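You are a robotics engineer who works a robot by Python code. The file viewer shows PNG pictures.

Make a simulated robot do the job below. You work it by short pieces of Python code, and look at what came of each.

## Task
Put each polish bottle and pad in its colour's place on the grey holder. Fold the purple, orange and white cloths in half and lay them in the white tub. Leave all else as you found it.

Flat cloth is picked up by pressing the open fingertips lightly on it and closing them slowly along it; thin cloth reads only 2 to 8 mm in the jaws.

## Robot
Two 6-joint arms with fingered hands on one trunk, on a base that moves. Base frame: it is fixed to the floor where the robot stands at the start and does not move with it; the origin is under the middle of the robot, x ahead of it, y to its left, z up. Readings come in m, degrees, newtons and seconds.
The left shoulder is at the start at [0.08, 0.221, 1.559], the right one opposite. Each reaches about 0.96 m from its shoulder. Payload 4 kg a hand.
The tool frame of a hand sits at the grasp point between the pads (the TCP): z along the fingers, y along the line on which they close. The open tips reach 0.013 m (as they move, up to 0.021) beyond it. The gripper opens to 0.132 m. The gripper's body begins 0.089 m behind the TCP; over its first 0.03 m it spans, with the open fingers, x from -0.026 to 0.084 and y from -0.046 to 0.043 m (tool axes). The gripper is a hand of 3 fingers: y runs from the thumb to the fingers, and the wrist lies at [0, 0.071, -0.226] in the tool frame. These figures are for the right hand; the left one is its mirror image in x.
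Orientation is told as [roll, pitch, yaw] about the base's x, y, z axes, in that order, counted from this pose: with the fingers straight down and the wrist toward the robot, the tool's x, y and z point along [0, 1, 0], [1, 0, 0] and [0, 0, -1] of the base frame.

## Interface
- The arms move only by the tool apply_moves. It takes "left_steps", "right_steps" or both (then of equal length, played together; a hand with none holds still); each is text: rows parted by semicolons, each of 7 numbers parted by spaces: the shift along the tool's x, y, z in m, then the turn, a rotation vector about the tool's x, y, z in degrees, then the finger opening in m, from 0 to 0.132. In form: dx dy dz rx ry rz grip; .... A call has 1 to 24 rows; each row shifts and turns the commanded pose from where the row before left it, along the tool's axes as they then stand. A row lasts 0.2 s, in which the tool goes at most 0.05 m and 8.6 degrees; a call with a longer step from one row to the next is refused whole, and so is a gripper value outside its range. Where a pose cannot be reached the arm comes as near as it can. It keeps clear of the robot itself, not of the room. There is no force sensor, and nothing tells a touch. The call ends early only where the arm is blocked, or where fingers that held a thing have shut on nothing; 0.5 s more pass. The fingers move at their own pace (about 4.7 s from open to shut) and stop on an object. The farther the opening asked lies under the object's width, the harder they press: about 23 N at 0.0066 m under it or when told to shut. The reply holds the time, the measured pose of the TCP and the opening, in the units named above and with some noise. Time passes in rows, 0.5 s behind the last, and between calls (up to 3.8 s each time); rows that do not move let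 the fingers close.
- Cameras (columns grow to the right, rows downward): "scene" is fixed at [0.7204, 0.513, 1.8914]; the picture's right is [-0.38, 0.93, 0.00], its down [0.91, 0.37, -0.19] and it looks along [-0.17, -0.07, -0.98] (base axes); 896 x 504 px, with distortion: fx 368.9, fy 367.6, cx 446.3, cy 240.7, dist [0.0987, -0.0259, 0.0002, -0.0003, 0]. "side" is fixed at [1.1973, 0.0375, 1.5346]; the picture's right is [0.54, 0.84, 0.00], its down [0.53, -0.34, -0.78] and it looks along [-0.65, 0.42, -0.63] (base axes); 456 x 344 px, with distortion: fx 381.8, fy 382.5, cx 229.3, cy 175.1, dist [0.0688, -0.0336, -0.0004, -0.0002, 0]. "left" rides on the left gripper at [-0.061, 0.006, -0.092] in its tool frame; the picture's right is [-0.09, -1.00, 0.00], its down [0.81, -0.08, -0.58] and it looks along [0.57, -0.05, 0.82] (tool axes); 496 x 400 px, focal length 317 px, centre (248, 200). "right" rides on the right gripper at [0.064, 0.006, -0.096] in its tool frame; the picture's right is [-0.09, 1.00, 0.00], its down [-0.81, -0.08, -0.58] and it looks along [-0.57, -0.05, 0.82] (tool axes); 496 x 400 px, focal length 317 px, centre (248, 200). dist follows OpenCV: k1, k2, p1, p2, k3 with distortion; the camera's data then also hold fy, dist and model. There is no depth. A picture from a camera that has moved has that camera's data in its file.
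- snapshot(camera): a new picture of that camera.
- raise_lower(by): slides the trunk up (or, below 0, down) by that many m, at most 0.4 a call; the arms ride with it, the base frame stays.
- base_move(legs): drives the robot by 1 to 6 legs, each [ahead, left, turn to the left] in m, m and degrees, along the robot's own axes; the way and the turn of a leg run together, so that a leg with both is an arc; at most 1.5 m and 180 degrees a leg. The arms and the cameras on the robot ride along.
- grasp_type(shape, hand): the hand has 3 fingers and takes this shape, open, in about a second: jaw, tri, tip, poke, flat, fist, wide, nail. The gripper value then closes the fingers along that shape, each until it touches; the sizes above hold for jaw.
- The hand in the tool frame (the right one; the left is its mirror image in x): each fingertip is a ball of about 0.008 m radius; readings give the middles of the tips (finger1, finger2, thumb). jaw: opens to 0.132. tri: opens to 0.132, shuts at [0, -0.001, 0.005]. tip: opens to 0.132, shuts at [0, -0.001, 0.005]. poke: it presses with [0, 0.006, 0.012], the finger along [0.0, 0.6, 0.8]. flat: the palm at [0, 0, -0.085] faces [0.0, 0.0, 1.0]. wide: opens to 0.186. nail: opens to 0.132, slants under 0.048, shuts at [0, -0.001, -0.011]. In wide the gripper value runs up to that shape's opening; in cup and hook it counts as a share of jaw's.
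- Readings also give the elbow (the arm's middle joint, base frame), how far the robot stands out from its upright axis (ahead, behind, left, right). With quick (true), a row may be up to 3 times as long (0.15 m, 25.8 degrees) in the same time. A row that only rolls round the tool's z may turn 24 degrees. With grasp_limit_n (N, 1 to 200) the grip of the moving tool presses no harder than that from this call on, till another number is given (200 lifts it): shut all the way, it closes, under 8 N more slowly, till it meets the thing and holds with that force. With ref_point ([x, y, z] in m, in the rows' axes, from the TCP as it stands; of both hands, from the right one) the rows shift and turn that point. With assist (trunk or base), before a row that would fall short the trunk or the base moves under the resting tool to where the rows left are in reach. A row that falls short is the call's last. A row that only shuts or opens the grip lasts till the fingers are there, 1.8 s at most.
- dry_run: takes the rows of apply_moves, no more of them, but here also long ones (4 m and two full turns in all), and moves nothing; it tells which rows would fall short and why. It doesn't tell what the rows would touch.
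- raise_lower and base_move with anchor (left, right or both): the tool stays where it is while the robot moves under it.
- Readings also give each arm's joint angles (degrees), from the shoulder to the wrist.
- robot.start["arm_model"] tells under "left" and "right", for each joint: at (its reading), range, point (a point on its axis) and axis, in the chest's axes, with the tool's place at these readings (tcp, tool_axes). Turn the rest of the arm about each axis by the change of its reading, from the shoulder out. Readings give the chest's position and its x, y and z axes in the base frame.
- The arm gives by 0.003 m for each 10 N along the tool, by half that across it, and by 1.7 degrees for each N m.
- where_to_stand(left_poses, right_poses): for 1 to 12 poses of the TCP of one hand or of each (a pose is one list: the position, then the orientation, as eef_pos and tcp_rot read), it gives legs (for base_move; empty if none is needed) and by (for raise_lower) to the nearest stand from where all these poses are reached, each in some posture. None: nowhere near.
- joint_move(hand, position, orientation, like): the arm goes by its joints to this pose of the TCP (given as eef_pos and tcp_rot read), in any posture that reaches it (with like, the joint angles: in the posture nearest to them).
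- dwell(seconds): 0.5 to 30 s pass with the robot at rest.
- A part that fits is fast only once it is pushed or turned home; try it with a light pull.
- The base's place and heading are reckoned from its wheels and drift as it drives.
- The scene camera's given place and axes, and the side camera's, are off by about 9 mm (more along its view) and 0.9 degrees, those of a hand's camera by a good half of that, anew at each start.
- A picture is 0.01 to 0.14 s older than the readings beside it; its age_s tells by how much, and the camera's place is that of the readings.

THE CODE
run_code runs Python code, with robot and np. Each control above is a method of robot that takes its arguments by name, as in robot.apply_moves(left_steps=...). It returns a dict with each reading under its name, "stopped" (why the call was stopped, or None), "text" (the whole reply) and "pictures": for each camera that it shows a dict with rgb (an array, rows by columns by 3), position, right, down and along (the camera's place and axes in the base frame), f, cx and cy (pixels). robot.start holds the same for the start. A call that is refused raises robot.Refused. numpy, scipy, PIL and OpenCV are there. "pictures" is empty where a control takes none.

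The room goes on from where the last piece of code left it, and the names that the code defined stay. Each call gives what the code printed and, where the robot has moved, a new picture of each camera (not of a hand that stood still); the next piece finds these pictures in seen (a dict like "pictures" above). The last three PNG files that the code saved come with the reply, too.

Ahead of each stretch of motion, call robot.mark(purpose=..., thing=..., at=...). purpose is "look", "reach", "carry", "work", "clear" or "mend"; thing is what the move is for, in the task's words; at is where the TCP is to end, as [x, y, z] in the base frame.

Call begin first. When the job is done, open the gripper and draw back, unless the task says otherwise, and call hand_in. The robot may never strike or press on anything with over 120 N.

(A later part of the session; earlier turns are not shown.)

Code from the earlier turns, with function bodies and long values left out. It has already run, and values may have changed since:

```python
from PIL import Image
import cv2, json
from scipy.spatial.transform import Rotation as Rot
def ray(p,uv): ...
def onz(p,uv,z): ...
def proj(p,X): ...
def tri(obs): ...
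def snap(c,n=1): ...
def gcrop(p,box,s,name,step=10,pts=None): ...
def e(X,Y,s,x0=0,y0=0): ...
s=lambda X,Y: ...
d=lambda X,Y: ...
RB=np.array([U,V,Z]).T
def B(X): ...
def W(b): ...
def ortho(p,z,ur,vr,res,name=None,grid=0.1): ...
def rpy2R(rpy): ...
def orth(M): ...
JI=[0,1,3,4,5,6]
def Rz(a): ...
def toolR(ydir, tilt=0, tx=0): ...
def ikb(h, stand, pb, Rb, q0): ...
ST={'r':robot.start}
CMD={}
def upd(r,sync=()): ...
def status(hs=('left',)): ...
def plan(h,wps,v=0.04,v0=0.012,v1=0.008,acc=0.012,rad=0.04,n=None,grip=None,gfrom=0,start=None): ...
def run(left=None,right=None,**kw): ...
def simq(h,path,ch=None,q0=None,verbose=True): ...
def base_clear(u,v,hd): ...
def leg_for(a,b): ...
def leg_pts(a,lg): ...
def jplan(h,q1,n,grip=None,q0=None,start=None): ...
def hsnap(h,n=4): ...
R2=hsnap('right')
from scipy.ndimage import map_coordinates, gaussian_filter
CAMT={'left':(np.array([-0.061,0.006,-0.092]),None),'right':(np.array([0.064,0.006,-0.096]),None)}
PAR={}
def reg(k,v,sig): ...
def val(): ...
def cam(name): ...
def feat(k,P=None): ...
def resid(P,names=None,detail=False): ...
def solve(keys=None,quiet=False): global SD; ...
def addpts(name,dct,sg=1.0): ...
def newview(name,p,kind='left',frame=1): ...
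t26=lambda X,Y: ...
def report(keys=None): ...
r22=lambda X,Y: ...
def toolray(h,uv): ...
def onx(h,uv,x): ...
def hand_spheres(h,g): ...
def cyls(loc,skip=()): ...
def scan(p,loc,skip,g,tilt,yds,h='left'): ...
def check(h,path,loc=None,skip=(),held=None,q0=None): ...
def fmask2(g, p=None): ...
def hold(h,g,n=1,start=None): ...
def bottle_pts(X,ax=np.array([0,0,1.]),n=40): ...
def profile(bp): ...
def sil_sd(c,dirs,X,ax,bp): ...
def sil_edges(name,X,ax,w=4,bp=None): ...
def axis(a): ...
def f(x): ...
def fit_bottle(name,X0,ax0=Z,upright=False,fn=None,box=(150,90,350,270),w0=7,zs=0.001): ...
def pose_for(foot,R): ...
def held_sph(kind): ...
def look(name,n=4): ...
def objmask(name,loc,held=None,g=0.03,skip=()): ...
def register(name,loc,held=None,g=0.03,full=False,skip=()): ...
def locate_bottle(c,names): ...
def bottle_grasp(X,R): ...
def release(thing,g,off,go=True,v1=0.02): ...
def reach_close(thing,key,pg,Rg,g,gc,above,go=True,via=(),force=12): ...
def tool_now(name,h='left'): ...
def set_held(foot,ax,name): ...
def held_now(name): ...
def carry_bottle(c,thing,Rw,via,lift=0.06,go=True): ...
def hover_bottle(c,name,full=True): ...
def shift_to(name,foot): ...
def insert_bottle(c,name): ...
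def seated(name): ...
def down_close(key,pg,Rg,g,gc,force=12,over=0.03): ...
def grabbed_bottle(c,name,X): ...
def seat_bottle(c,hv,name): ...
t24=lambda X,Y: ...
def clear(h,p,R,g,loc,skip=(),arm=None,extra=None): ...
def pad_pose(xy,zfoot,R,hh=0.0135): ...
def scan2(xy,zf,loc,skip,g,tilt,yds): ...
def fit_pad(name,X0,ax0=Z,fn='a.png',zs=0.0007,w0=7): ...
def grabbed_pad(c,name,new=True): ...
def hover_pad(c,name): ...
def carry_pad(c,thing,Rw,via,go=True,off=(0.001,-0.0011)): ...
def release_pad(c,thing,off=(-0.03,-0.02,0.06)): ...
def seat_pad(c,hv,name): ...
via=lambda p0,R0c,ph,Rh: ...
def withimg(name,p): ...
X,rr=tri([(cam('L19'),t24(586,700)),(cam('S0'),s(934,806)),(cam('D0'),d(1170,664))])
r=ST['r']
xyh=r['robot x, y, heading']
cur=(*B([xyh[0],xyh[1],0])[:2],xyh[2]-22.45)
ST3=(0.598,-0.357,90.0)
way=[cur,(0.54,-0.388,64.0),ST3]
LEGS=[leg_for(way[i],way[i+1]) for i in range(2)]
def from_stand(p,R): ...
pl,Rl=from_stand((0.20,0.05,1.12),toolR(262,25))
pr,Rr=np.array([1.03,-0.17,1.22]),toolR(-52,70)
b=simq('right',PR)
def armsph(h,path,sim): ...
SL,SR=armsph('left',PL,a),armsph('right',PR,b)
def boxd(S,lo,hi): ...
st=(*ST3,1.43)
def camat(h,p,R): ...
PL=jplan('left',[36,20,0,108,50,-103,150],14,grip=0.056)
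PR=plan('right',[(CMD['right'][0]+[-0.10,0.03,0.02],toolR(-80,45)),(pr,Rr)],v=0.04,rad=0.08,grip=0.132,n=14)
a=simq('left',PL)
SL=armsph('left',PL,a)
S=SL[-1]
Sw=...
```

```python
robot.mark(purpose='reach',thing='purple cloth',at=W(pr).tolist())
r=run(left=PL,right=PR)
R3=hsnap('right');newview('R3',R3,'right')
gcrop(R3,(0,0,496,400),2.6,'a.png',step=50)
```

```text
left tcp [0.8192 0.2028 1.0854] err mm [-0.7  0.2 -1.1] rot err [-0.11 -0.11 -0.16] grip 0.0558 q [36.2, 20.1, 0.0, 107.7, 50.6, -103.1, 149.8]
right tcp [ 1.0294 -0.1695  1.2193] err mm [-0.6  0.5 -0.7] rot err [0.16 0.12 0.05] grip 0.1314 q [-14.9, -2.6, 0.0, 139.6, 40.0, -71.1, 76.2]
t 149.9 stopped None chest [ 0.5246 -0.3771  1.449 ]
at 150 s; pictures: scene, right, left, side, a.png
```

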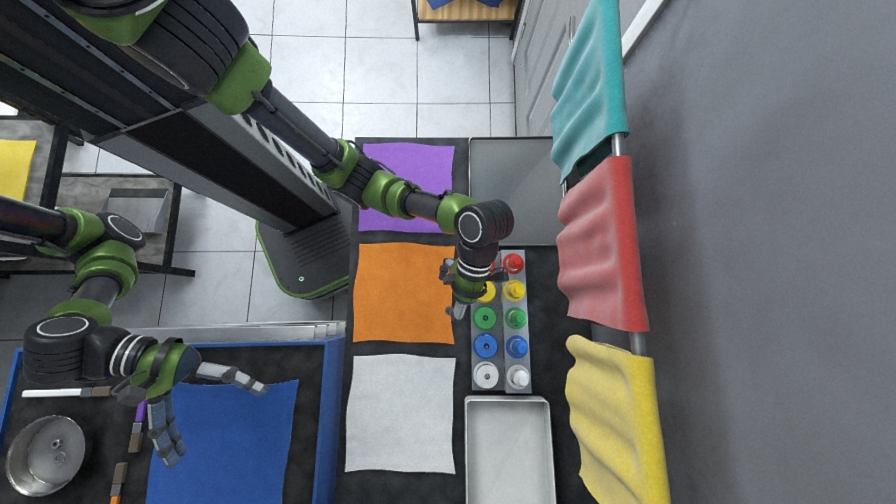

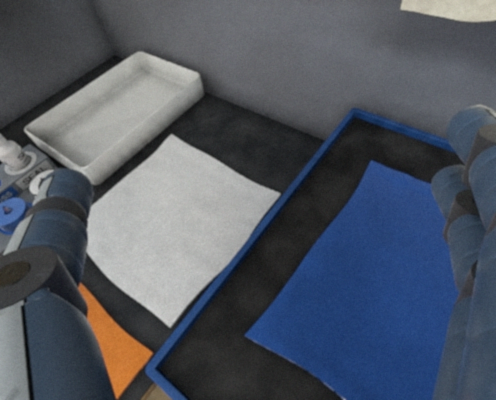

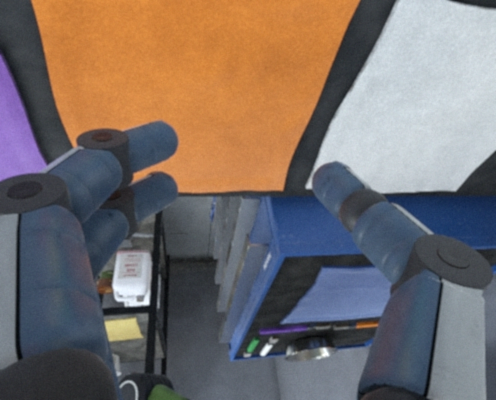

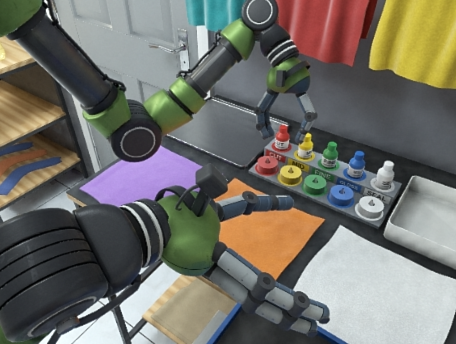

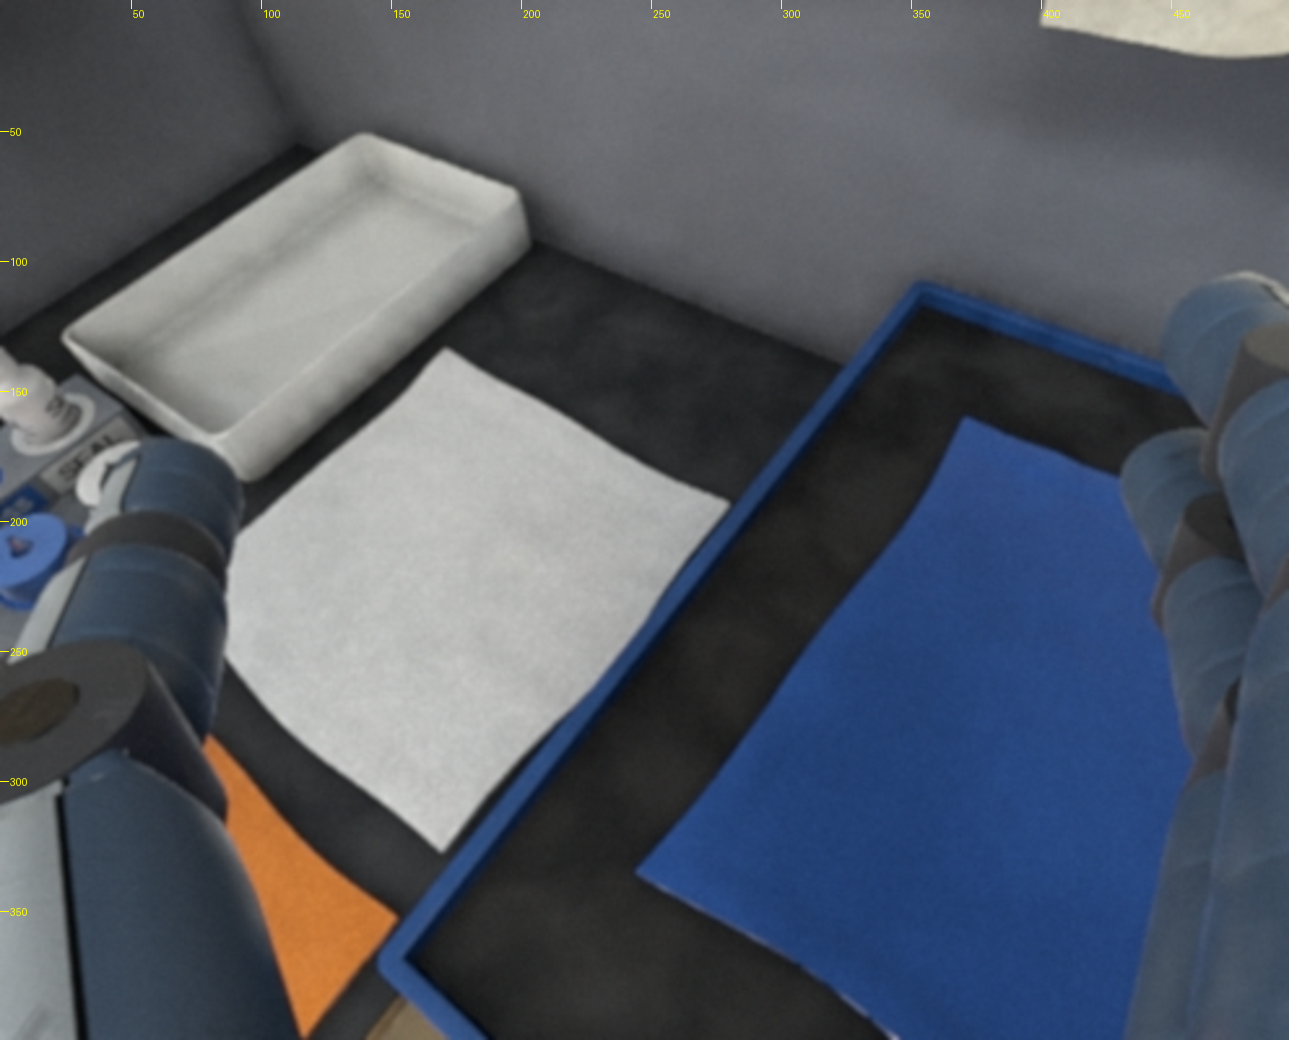

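```python
CC={}
p0_=cam('S0')
for k,uv in {'pu_nl':(726,289),'pu_nr':(716,461),'pu_fl':(910,292),'pu_fr':(907,467),'or_nl':(719,488),'or_nr':(706,683),'or_fl':(910,492),'or_fr':(909,688),'wh_nl':(707,712),'wh_nr':(690,942),'wh_fl':(912,716),'wh_fr':(911,947)}.items():
    CC[k]=B(onz(p0_,s(*uv),0.8865));reg('c_'+k.replace('_',''),CC[k],1e-6)
print(CC)
p=cam('R3')
for k,uv in {'wh_fr':(446,347),'wh_nr':(730,502),'wh_nl':(443,853),'or_nr':(398,917)}.items(): print(k,B(onz(p,t26(*uv),0.8865)),CC[k])
for uv in[(66,337),(218,441),(362,135),(517,191)]: print('rim',B(onz(p,t26(*uv),0.933)))
for uv in[(297,143),(535,238),(845,367),(10,335)]: print('wall foot',B(onz(p,t26(*uv),0.884)))
print('beige',B(onz(p,t26(1041,25),1.175)),B(onz(p,t26(1235,58),1.175)))
for uv in[(0,0),(100,0),(200,0),(300,0),(390,0)]:
    o,dd=ray(p,uv);o,dd=B(o),B(dd);print(o+dd*(1.30-o[0])/dd[0])
```

```text
{'pu_nl': array([ 0.3848, -0.0434,  0.8865]), 'pu_nr': array([ 0.6392, -0.046 ,  0.8865]), 'pu_fl': array([0.3865, 0.2213, 0.8865]), 'pu_fr': array([0.6461, 0.2176, 0.8865]), 'or_nl': array([ 0.6772, -0.04  ,  0.8865]), 'or_nr': array([ 0.9346, -0.0419,  0.8865]), 'or_fl': array([0.6814, 0.2218, 0.8865]), 'or_fr': array([0.9409, 0.2206, 0.8865]), 'wh_nl': array([ 0.9702, -0.0382,  0.8865]), 'wh_nr': array([ 1.2275, -0.0394,  0.8865]), 'wh_fl': array([0.9753, 0.2245, 0.8865]), 'wh_fr': array([1.2338, 0.223 , 0.8865])}
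wh_fr [1.2283 0.2102 0.8865] [1.2338 0.223  0.8865]
wh_nr [ 1.2254 -0.0466  0.8865] [ 1.2275 -0.0394  0.8865]
wh_nl [ 0.9671 -0.0457  0.8865] [ 0.9702 -0.0382  0.8865]
or_nr [ 0.9331 -0.0485  0.8865] [ 0.9346 -0.0419  0.8865]
rim [1.0593 0.413  0.933 ]
rim [1.0609 0.2312 0.933 ]
rim [1.3489 0.4133 0.933 ]
rim [1.3561 0.2383 0.933 ]
wall foot [1.3553 0.5436 0.884 ]
wall foot [1.3638 0.2392 0.884 ]
wall foot [ 1.3673 -0.0489  0.884 ]
wall foot [1.0451 0.5399 0.884 ]
beige [ 1.2602 -0.1403  1.175 ] [ 1.2655 -0.1948  1.175 ]
[1.3    0.9096 0.9642]
[1.3    0.3918 1.0636]
[1.3    0.1322 1.1135]
[ 1.3    -0.0238  1.1434]
[ 1.3    -0.119   1.1617]
at 150 s; pictures: none, as the robot has not moved
```

```python
addpts('R3',{'c_whfr':t26(446,347),'c_whnr':t26(730,502),'c_whnl':t26(443,853),'c_ornr':t26(398,917)},1.0)
reg('t_nl',[1.0701,0.2498,0.9331],1e-6);addpts('R3',{'t_nl':t26(218,441)},2.0)
reg('t_fl',[1.0669,0.4385,0.933],1e-6);addpts('R3',{'t_fl':t26(68,338)},2.0)
solve(['he_right','v_R3']);report(['he_right'])
p=cam('R3')
for uv in[(66,337),(218,441),(362,135),(517,191)]: print('rim',B(onz(p,t26(*uv),0.933)))
for uv in[(297,143),(535,238),(845,367),(10,335)]: print('wall foot',B(onz(p,t26(*uv),0.884)))
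robot.mark(purpose='reach',thing='purple cloth',at=W([0.64,0.19,1.22]).tolist())
r=robot.base_move(legs=[[float(x) for x in lg] for lg in LEGS])
upd(r,('left','right'));CMD['left'][2]=0.056;CMD['right'][2]=0.132
status(('left','right'));print(r['robot x, y, heading'],r['chest axes'])
```

```text
cost 466.2149406647447 n 3206
he_right [-0.0056  0.0016  0.0003 -0.0025 -0.0076 -0.0045] +- [0.0014 0.0014 0.0013 0.0031 0.0031 0.0041]
rim [1.0629 0.432  0.933 ]
rim [1.064  0.2436 0.933 ]
rim [1.3597 0.434  0.933 ]
rim [1.3649 0.2521 0.933 ]
wall foot [1.3668 0.5688 0.884 ]
wall foot [1.3721 0.2526 0.884 ]
wall foot [ 1.3725 -0.0416  0.884 ]
wall foot [1.0486 0.563  0.884 ]
left tcp [0.1827 0.1507 1.0856] err mm [0. 0. 0.] rot err [0. 0. 0.] grip 0.0558 q [36.3, 20.1, 0.0, 107.7, 50.6, -103.1, 149.8]
right tcp [0.6083 0.1938 1.2198] err mm [0. 0. 0.] rot err [0. 0. 0.] grip 0.1314 q [-14.8, -2.6, 0.0, 139.6, 40.0, -71.1, 76.2]
t 153.6 stopped None chest [ 0.5956 -0.3519  1.449 ]
[0.6864, -0.1019, 114.7] [[-0.4194, 0.9078, -0.0013], [-0.9078, -0.4194, -0.001], [-0.0015, 0.0007, 1.0]]
at 154 s; pictures: scene, right, left, side
```

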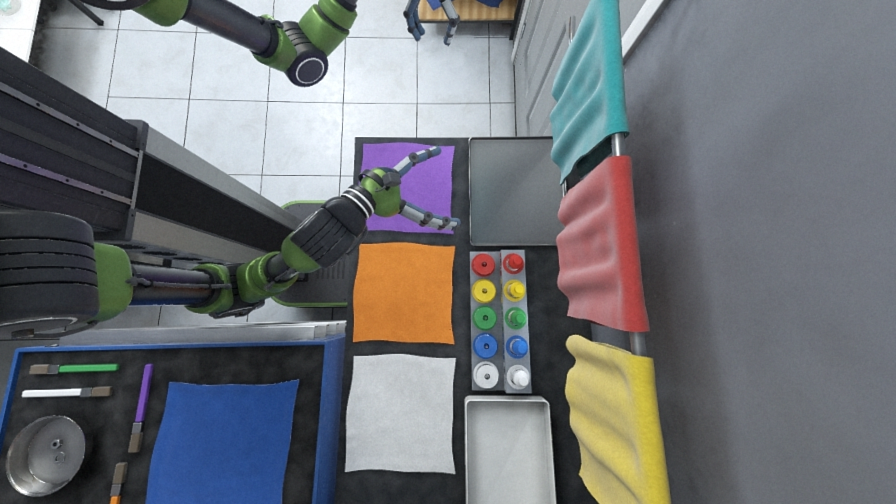

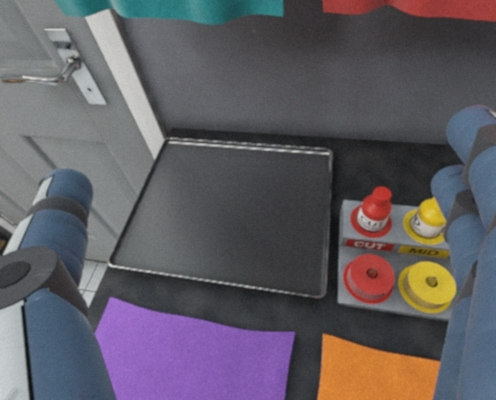

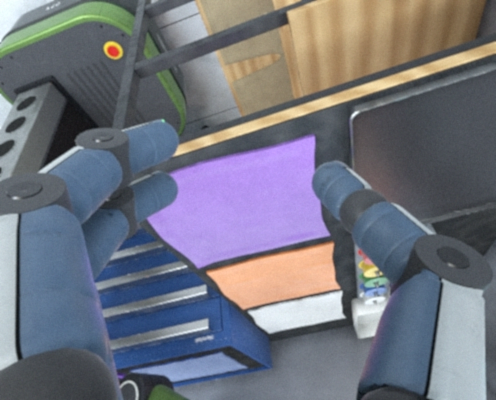

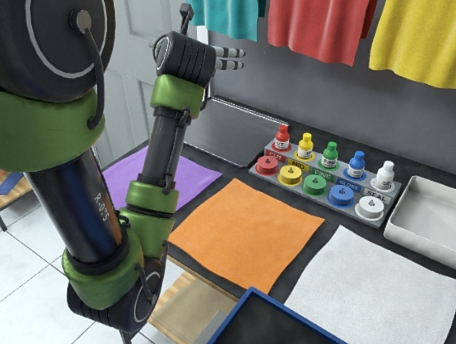

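```python
reg('fr2',np.zeros(3),[.02,.02,.04])
R4=hsnap('right');newview('R4',R4,'right',2);L40=hsnap('left');newview('L40',L40,'left',2)
gcrop(R4,(80,170,480,400),3.5,'a.png',step=50);gcrop(L40,(130,100,420,350),4.5,'b.png',step=50)
for n in('R4','L40'):
    print(n,{k:proj(cam(n),W(v))[0].round(1).tolist() for k,v in CC.items()})
```

```text
R4 {'pu_nl': [7.0, 559.1], 'pu_nr': [264.7, 680.4], 'pu_fl': [126.8, 293.3], 'pu_fr': [312.0, 336.8], 'or_nl': [313.8, 689.4], 'or_nr': [738.6, 883.4], 'or_fl': [341.6, 339.6], 'or_fr': [594.9, 395.8], 'wh_nl': [811.6, 905.6], 'wh_nr': [1615.8, 1265.7], 'wh_fl': [633.0, 400.1], 'wh_fr': [996.0, 480.1]}
L40 {'pu_nl': [129.1, 197.9], 'pu_nr': [197.6, 270.4], 'pu_fl': [321.4, 146.4], 'pu_fr': [328.8, 241.6], 'or_nl': [207.2, 276.8], 'or_nr': [239.8, 311.9], 'or_fl': [331.8, 249.2], 'or_fr': [335.6, 292.5], 'wh_nl': [244.5, 315.2], 'wh_nr': [263.5, 335.7], 'wh_fl': [337.4, 296.4], 'wh_fr': [339.2, 321.2]}
at 154 s; pictures: a.png, b.png
```

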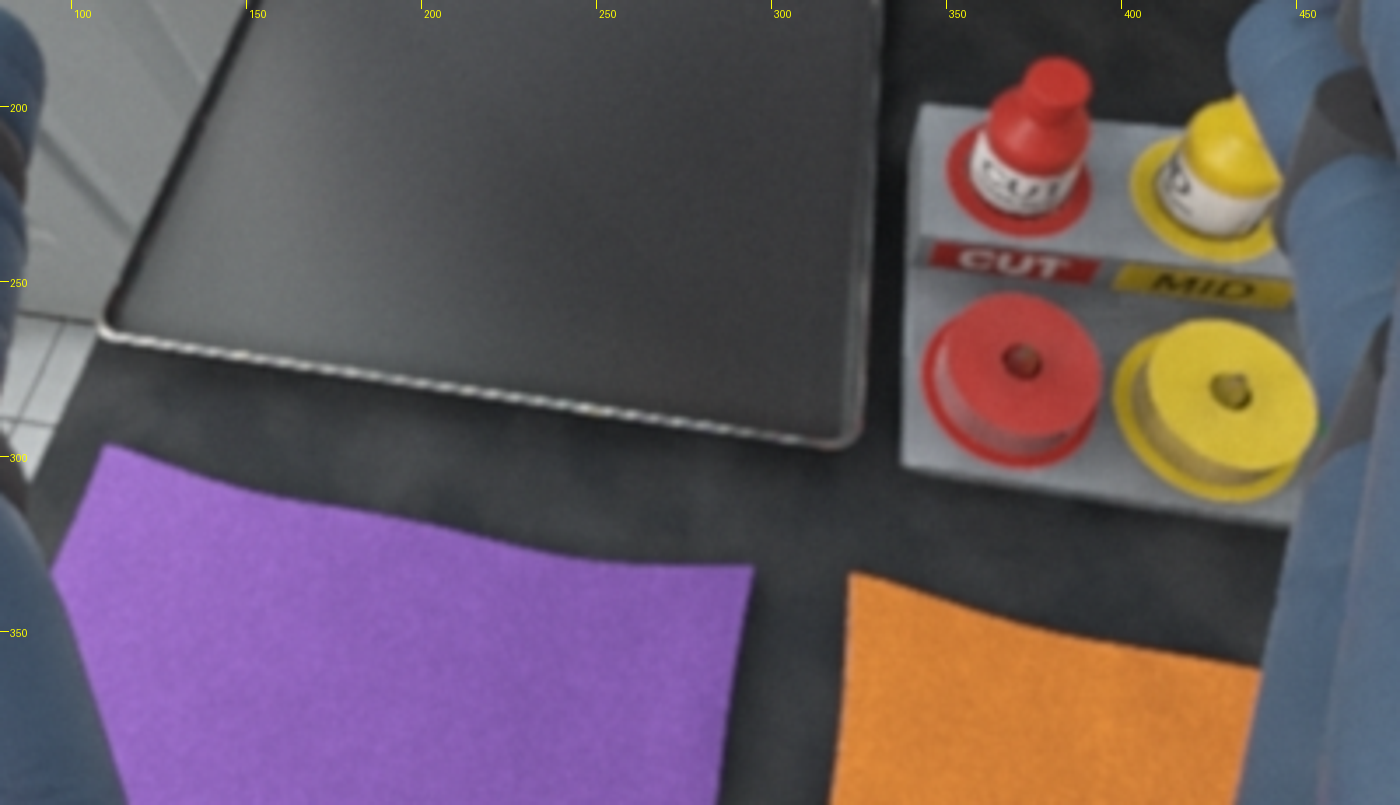

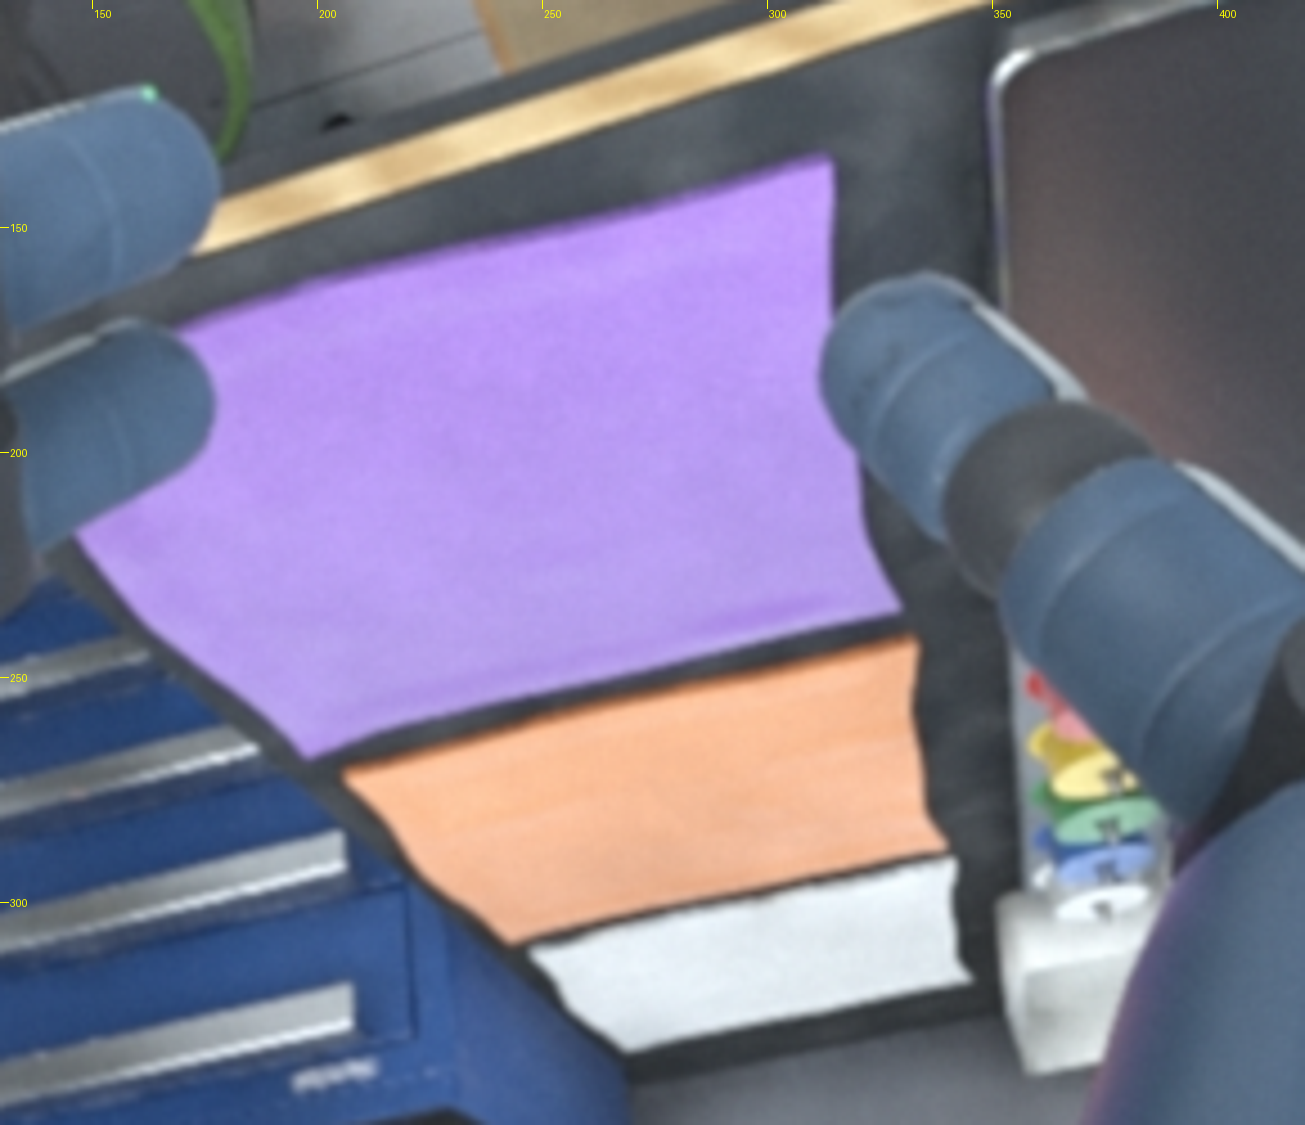

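```python
a35=lambda X,Y:e(X,Y,3.5,80,170);a45=lambda X,Y:e(X,Y,4.5,130,100)
reg('q_red',np.r_[feat('w_red')[0][:2],0.9812],1e-6)
addpts('R4',{'c_pufl':a35(105,443),'c_pufr':a35(754,566),'c_orfl':a35(850,571),'q_red':a35(1057,86),'d_red':a35(1013,381),'w_red':a35(1019,175),'d_yel':a35(1215,414)},1.0)
addpts('L40',{'c_pufl':a45(833,156),'c_pufr':a45(902,609),'c_punr':a45(307,758),'c_ornl':a45(341,774),'c_orfl':a45(917,638),'c_orfr':a45(949,850),'c_ornr':a45(510,945),'c_whfr':a45(972,982),'c_whnr':a45(625,1052)},1.2)
solve(['fr2']);solve(['fr2','he_right','v_R3','v_R4','v_L40']);report(['fr2','he_right'])
det=resid(val(),detail=True)
for n in('R3','R4','L40'): print(n,{k[1]:v.round(1).tolist() for k,v in det.items() if k[0]==n})
def T2(p=None,R=None):
    f=PAR['fr2'][0];A=Rz(np.degrees(f[2]));o=np.array([.7,.3,0])
    return (A@(p-o)+o+[f[0],f[1],0] if p is not None else None),(A@R if R is not None else None)
def WT(p):
    f=PAR['fr2'][0];A=Rz(np.degrees(f[2]));o=np.array([.7,.3,0]);return W(A.T@(np.array(p)-o-[f[0],f[1],0])+o).tolist()
def meas(h): r=ST['r'];return T2(B(r[h+'_eef_pos']),RB.T@rpy2R(r[h+'_tcp_rot']))
def chest(): r=ST['r'];return T2(B(r['chest position']),RB.T@orth(np.array(r['chest axes']).T))
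def upd(r,sync=()):
    ST['r']=r
    for h in sync: CMD[h]=[*meas(h),CMD[h][2]]
def status(hs=('right',)):
    r=ST['r']
    for h in hs:
        p,R=meas(h)
        print(h,'tcp',p,'err mm',((p-CMD[h][0])*1000).round(1),'rot err',np.degrees(Rot.from_matrix(R@CMD[h][1].T).as_rotvec()).round(2),'grip',r[h+'_grip_width'],'q',r[h+'_joint angles'])
    print('t',r['clock'],'stopped',r['stopped'],'chest',chest()[0])
upd(ST['r'],('left','right'));status(('left','right'));print(chest()[1][:,0])
```

```text
cost 472.1435209157653 n 3229
cost 473.39728480326 n 3253
fr2 [ 0.0258 -0.0048 -0.0342] +- [0.0012 0.001  0.003 ]
he_right [-0.0056  0.0017  0.0007 -0.0019 -0.0078 -0.0032] +- [0.0013 0.0013 0.0011 0.003  0.0029 0.0033]
R3 {'c_whfr': [-0.4, 0.0], 'c_whnr': [-0.5, 0.6], 'c_whnl': [0.4, -0.9], 'c_ornr': [0.1, 0.4], 't_nl': [0.6, -3.7], 't_fl': [-0.8, -2.6]}
R4 {'c_pufl': [0.7, -0.8], 'c_pufr': [-1.0, 0.1], 'c_orfl': [0.5, 0.3], 'q_red': [0.3, -0.2], 'd_red': [-1.2, 0.7], 'w_red': [0.1, 0.2], 'd_yel': [-2.2, -0.9]}
L40 {'c_pufl': [-0.0, 0.2], 'c_pufr': [-0.5, 0.5], 'c_punr': [-1.7, -0.7], 'c_ornl': [1.1, 2.2], 'c_orfl': [-0.2, 2.1], 'c_orfr': [-0.3, -0.1], 'c_ornr': [-0.1, -0.2], 'c_whfr': [0.3, 0.1], 'c_whnr': [0.5, 0.1]}
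left tcp [0.2037 0.1636 1.0856] err mm [0. 0. 0.] rot err [0. 0. 0.] grip 0.0558 q [36.3, 20.1, 0.0, 107.7, 50.6, -103.1, 149.8]
right tcp [0.6306 0.1921 1.2198] err mm [0. 0. 0.] rot err [0. 0. 0.] grip 0.1314 q [-14.8, -2.6, 0.0, 139.6, 40.0, -71.1, 76.2]
t 153.6 stopped None chest [ 0.5992 -0.3528  1.449 ]
[-0.0068  1.     -0.0013]
at 154 s; pictures: none, as the robot has not moved
```

```python
def rcheck(path,extra=None,verbose=True):
    sim=simq('right',path);S=armsph('right',path,sim);o={}
    for k,lo,hi in(('towel',[0.2,0.412,1.162],[1.5,0.7,1.8]),('beige',[1.255,-1,1.15],[1.5,-0.125,2]),('cab',[0.915,-0.8,0],[1.5,-0.075,0.975]),('wall',[1.378,-1,0],[1.6,1,2]),('table',[0.36,-0.066,0],[1.4,0.57,0.884]),
        ('bottles',[0.715,0.356,0],[1.033,0.396,0.982]),('pads',[0.70,0.27,0],[1.045,0.33,0.928]),
        ('tubL',[1.061,.245,0],[1.069,.443,.934]),('tubR',[1.360,.245,0],[1.368,.443,.934]),('tubN',[1.061,.245,0],[1.368,.253,.934]),('tubF',[1.061,.436,0],[1.368,.444,.934])):
        dd=boxd(S,lo,hi).min(1);o[k]=(round(dd.min()*1000,1),int(dd.argmin()))
    print('  ',{k:v for k,v in o.items() if v[0]<40});return sim,o
Rp=toolR(0,0,0);pp=np.array([0.515,0.187,0.899])
path=plan('right',[(pp+[0.01,-0.01,0.10],toolR(0,8)),(pp+[0,0,0.035],Rp)],v=0.045,rad=0.06)
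sim,o=rcheck(path);assert sim[1].max()<1e-3
robot.mark(purpose='reach',thing='purple cloth',at=WT(pp))
r=run(right=path)
R5=hsnap('right');newview('R5',R5,'right',2);print(r['right_fingertips'])
p=cam('R5');print({k:proj(p,W(v))[0].round(1).tolist() for k,v in CC.items() if k[:2]!='wh'})
gcrop(R5,(0,0,496,400),2.6,'a.png',step=50)
```

```text
right rows 14 max err 0.0000 qmin [-27.  -2.  81.  28. -89.  78.] qmax [-16.  22. 138.  39. -72. 121.] max dq 7.0 end [-27.  22.  81.  35. -84. 119.]
   {'table': (np.float64(36.6), 13)}
right tcp [0.5149 0.1879 0.9343] err mm [-0.1  0.9  0.3] rot err [-0.1   0.   -0.21] grip 0.1314 q [-26.7, 21.6, 0.0, 82.5, 35.0, -84.3, 119.9]
t 156.8 stopped None chest [ 0.5987 -0.3509  1.449 ]
[[0.011, 0.0733, 0.0043], [-0.0118, 0.0744, 0.0053], [-0.0005, -0.0748, 0.004]]
{'pu_nl': [140.0, 377.9], 'pu_nr': [420.6, 368.0], 'pu_fl': [-28.4, 89.7], 'pu_fr': [578.3, 37.3], 'or_nl': [467.2, 362.7], 'or_nr': [793.0, 350.6], 'or_fl': [679.4, 15.8], 'or_fr': [1497.5, -64.7]}
at 157 s; pictures: scene, right, side, a.png
```

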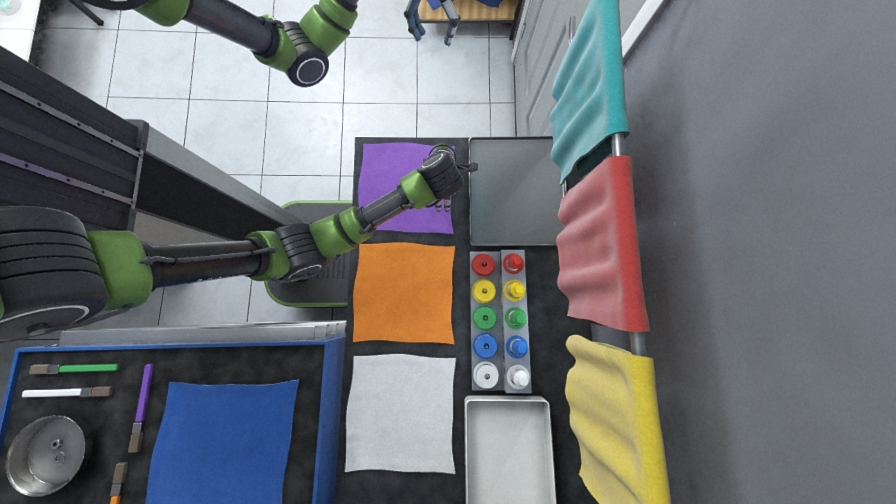

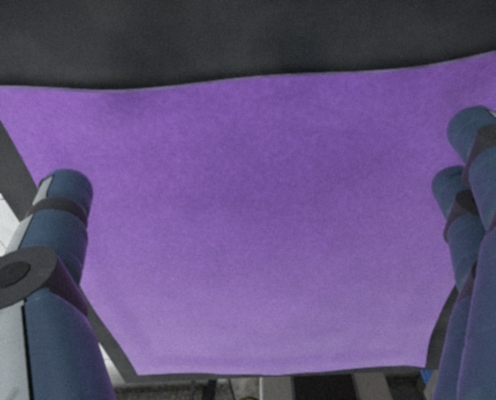

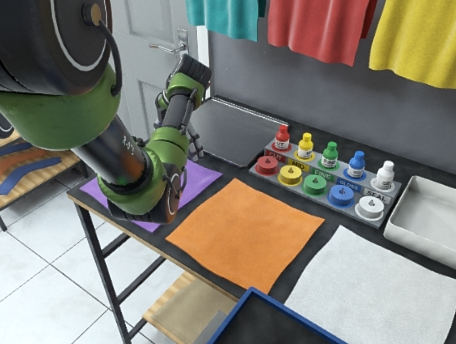

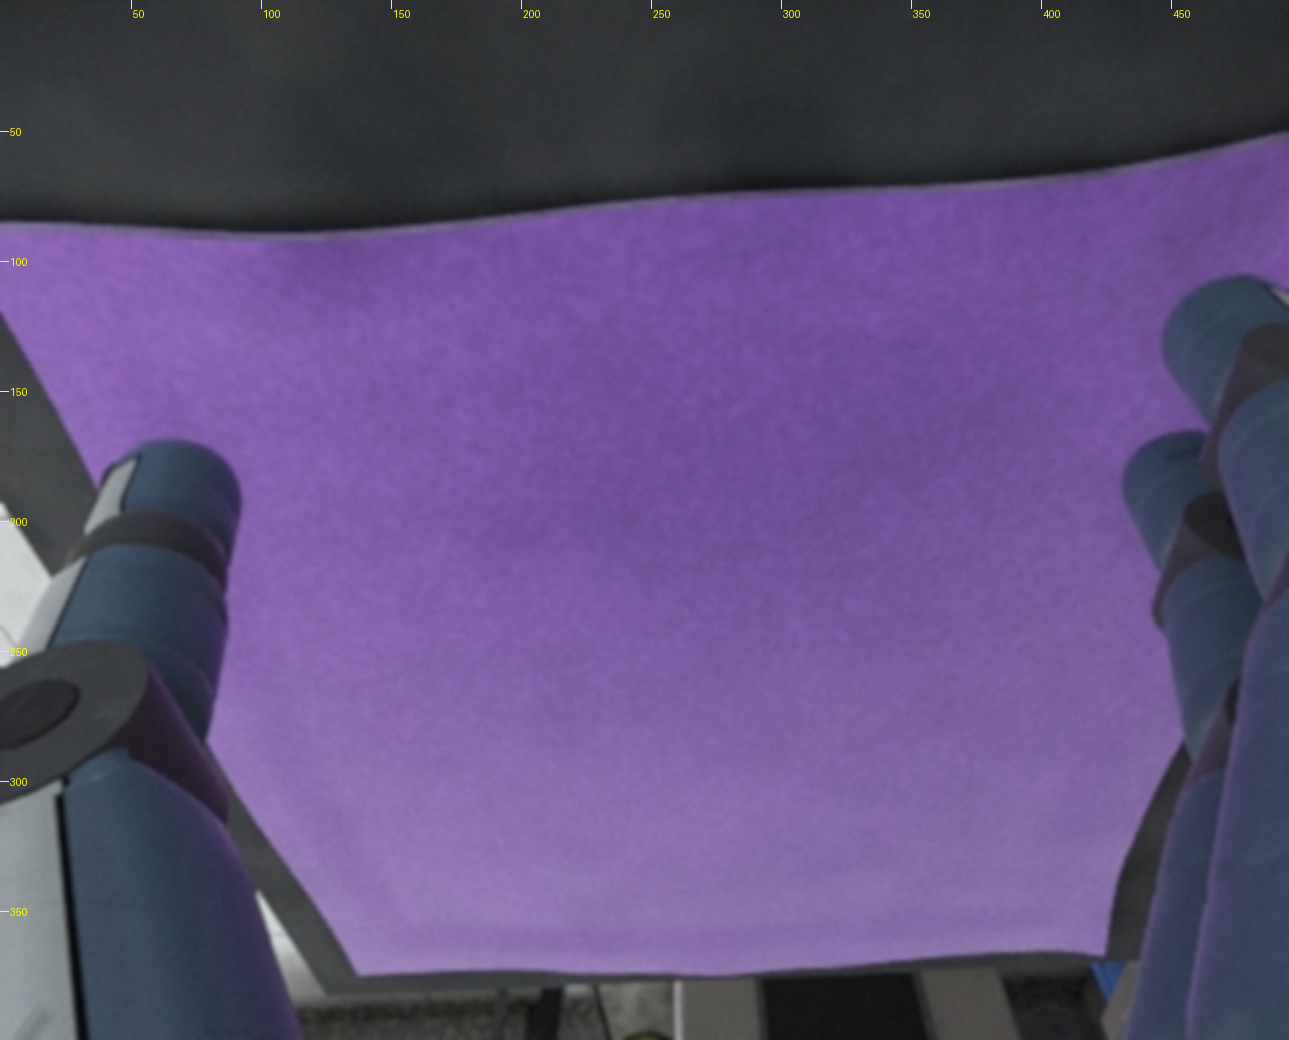

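```python
p=cam('R5')
for z in(0.8865,0.889):
    print(z,'far',[B(onz(p,t26(*uv),z))[:2].round(4).tolist() for uv in[(5,222),(300,233),(650,199),(1000,178),(1280,131)]])
    print('   near',[B(onz(p,t26(*uv),z))[:2].round(4).tolist() for uv in[(357,975),(700,975),(1106,956)]],'left',[B(onz(p,t26(*uv),z))[:2].round(4).tolist() for uv in[(2,315),(95,487),(228,790)]],'table edge',B(onz(p,t26(500,987),z-0.0025)),B(onz(p,t26(328,994),z-0.0025)))
X,rr=tri([(p,t26(357,975)),(cam('S0'),s(726,289))]);print(B(X),rr)
X,rr=tri([(p,t26(1106,956)),(cam('S0'),s(716,461)),(cam('L40'),a45(307,758))]);print(B(X),rr)
X,rr=tri([(p,t26(328,994)),(cam('S0'),s(711,277))]);print('table corner',B(X),rr)
```

```text
0.8865 far [[0.4011, 0.2221], [0.4511, 0.2154], [0.5118, 0.2153], [0.5696, 0.2131], [0.6129, 0.2161]]
   near [[0.3837, -0.037], [0.5046, -0.0467], [0.6426, -0.0448]] left [[0.3915, 0.2063], [0.3904, 0.1687], [0.3787, 0.068]] table edge [ 0.4311 -0.0548  0.884 ] [ 0.3664 -0.055   0.884 ]
0.889 far [[0.4031, 0.2226], [0.4523, 0.2161], [0.5119, 0.2159], [0.5687, 0.2138], [0.6113, 0.2167]]
   near [[0.386, -0.032], [0.5048, -0.0416], [0.6404, -0.0397]] left [[0.3936, 0.2071], [0.3926, 0.1701], [0.3811, 0.0712]] table edge [ 0.4326 -0.0496  0.8865] [ 0.369  -0.0498  0.8865]
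[ 0.3816 -0.0442  0.8826] [0.0012 0.0012]
[ 0.6409 -0.044   0.8879] [0.0014 0.0021 0.0008]
table corner [ 0.3612 -0.0677  0.8776] [0.001 0.001]
at 157 s; pictures: none, as the robot has not moved
```

```python
Rp=toolR(0,0,0)
pp=np.array([0.5155,0.186,0.8972])
path=plan('right',[(pp,Rp)],v=0.012,v0=0.01,v1=0.002,acc=0.004)
r=run(right=path,grasp_limit_n=200);print(r['right_fingertips'])
R6=hsnap('right');L41=hsnap('left')
gcrop(R6,(0,0,496,400),2,'a.png',step=50);gcrop(L41,(130,100,420,350),4.5,'b.png',step=50)
```

```text
right tcp [0.5158 0.187  0.897 ] err mm [ 0.3  1.  -0.2] rot err [-0.   -0.1  -0.11] grip 0.1314 q [-26.7, 21.0, 0.0, 77.3, 35.5, -79.5, 116.4]
t 158.4 stopped None chest [ 0.5988 -0.3511  1.449 ]
[[0.011, 0.0733, 0.0043], [-0.0118, 0.0744, 0.0053], [-0.0005, -0.0748, 0.004]]
at 158 s; pictures: scene, right, side, a.png, b.png
```

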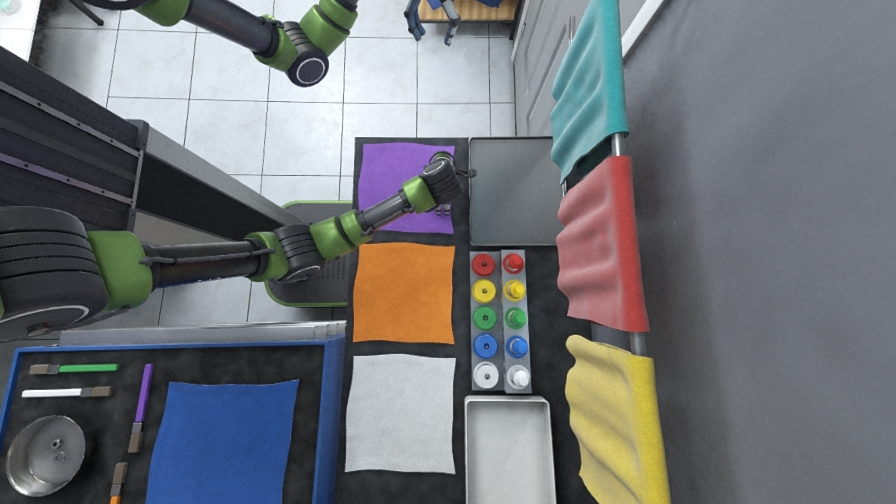

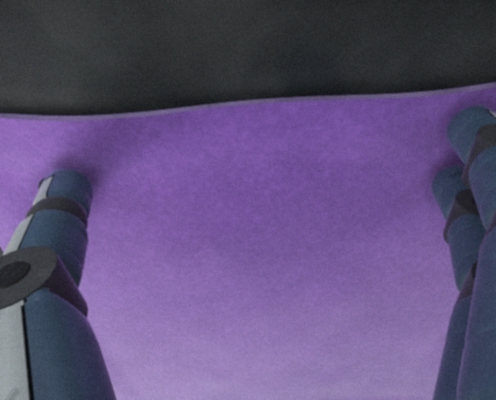

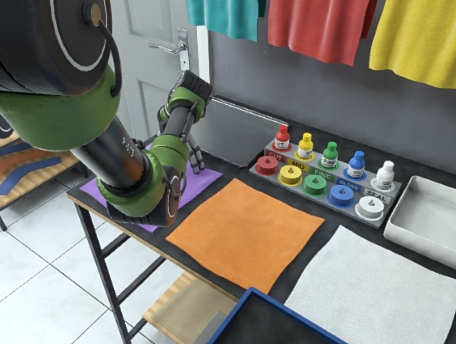

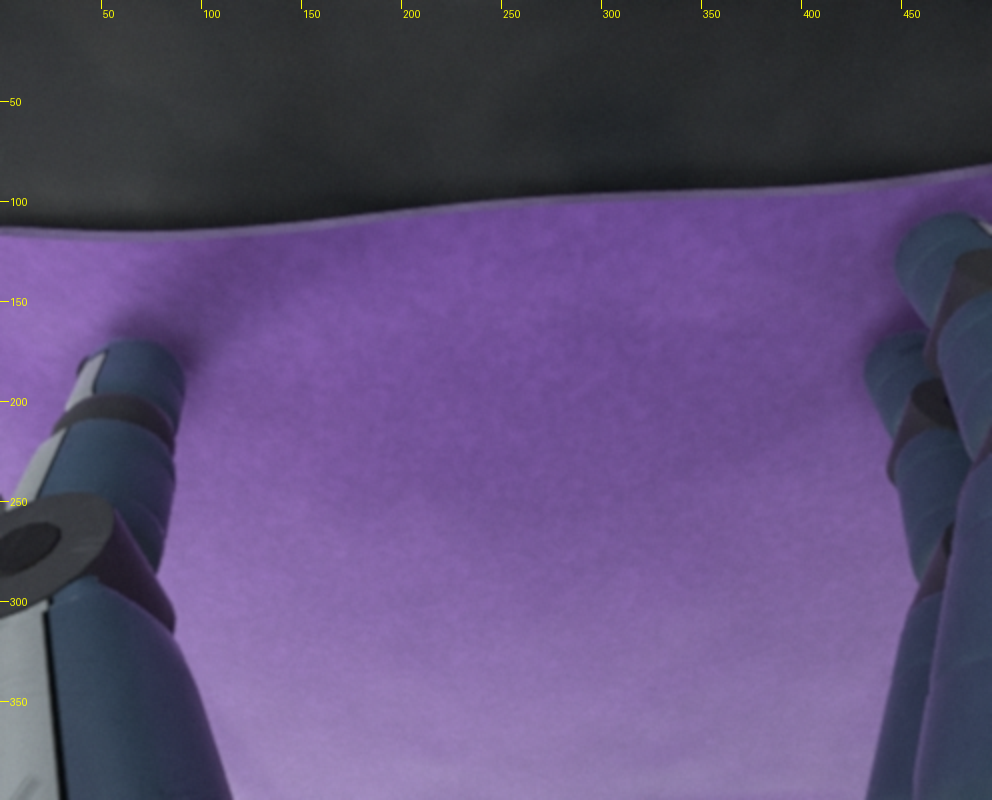

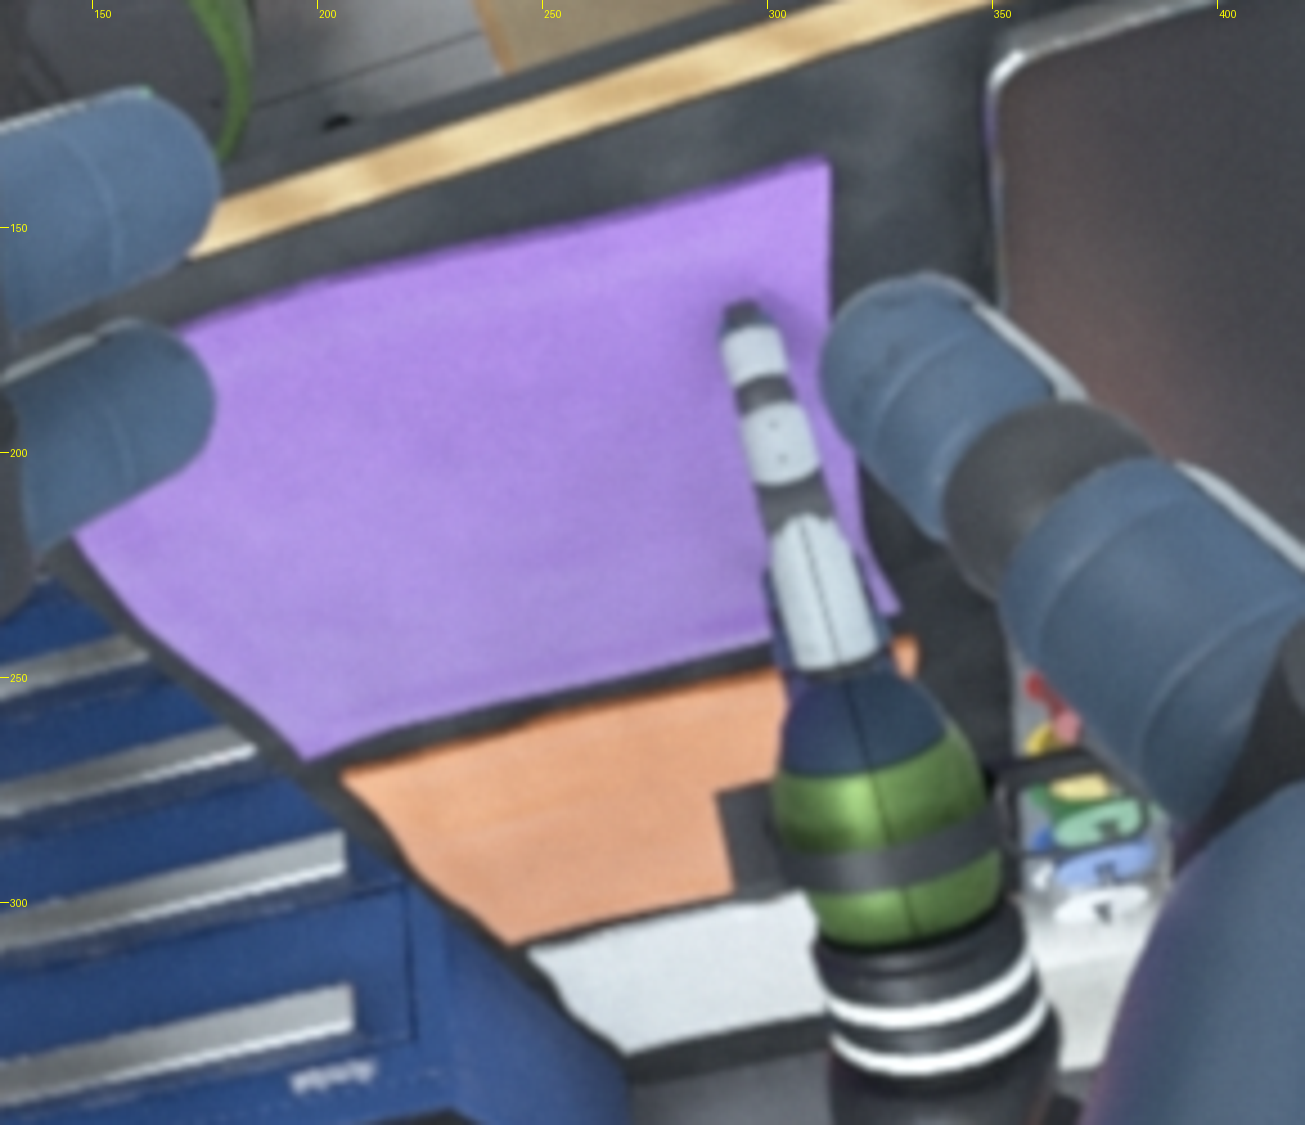

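```python
newview('R6',R6,'right',2)
def sweep(pa,pb,ur,vr,zs,res=0.0004,sig=(1,8)):
    o=[]
    for z in zs:
        A=ortho(pa,z,ur,vr,res).astype(np.float32).mean(2);Bm=ortho(pb,z,ur,vr,res).astype(np.float32).mean(2)
        A=gaussian_filter(A,sig[0])-gaussian_filter(A,sig[1]);Bm=gaussian_filter(Bm,sig[0])-gaussian_filter(Bm,sig[1])
        m=cv2.matchTemplate(A[10:-10,10:-10],Bm[18:-18,18:-18],cv2.TM_CCOEFF_NORMED);i=np.unravel_index(m.argmax(),m.shape);o.append((round(z,4),round(float(m.max()),3),int(i[0]-8),int(i[1]-8)))
    return o
for x in sweep(cam('R5'),cam('R6'),(0.455,0.575),(0.13,0.21),np.arange(0.876,0.893,0.001),sig=(1.5,6)): print(x)
```

```text
(np.float64(0.876), 0.821, -2, -1)
(np.float64(0.877), 0.833, -1, -1)
(np.float64(0.878), 0.849, -1, -1)
(np.float64(0.879), 0.85, -1, -1)
(np.float64(0.88), 0.861, 0, -1)
(np.float64(0.881), 0.862, 0, -1)
(np.float64(0.882), 0.854, 1, -1)
(np.float64(0.883), 0.855, 1, -1)
(np.float64(0.884), 0.837, 1, -1)
(np.float64(0.885), 0.829, 2, -1)
(np.float64(0.886), 0.808, 2, -1)
(np.float64(0.887), 0.784, 3, -1)
(np.float64(0.888), 0.758, 3, -1)
(np.float64(0.889), 0.72, 4, -1)
(np.float64(0.89), 0.69, 4, -1)
(np.float64(0.891), 0.645, 5, -1)
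(np.float64(0.892), 0.611, 5, -1)
(np.float64(0.893), 0.561, 5, -1)
at 158 s; pictures: none, as the robot has not moved
```

```python
p0=CMD['right'][0]
r=run(right=[(p0-[0,0,0.002],Rp,0.132),(p0-[0,0,0.0035],Rp,0.132)]);print(r['right_fingertips'])
R7=hsnap('right')
df=np.abs(R7['rgb'].astype(int)-R6['rgb']).max(2)
Image.fromarray(np.hstack([R7['rgb'],np.repeat(np.clip(df*6,0,255).astype(np.uint8)[...,None],3,2)])).resize((1488,600)).save('a.png')
```

```text
right tcp [0.5158 0.187  0.8956] err mm [0.3 1.  1.9] rot err [-0.   -0.1  -0.21] grip 0.1314 q [-26.7, 21.0, 0.0, 77.0, 35.5, -79.3, 116.3]
t 158.9 stopped None chest [ 0.5988 -0.3514  1.4491]
[[0.011, 0.0733, 0.0043], [-0.0118, 0.0744, 0.0053], [-0.0005, -0.0748, 0.004]]
at 159 s; pictures: scene, side, a.png
```

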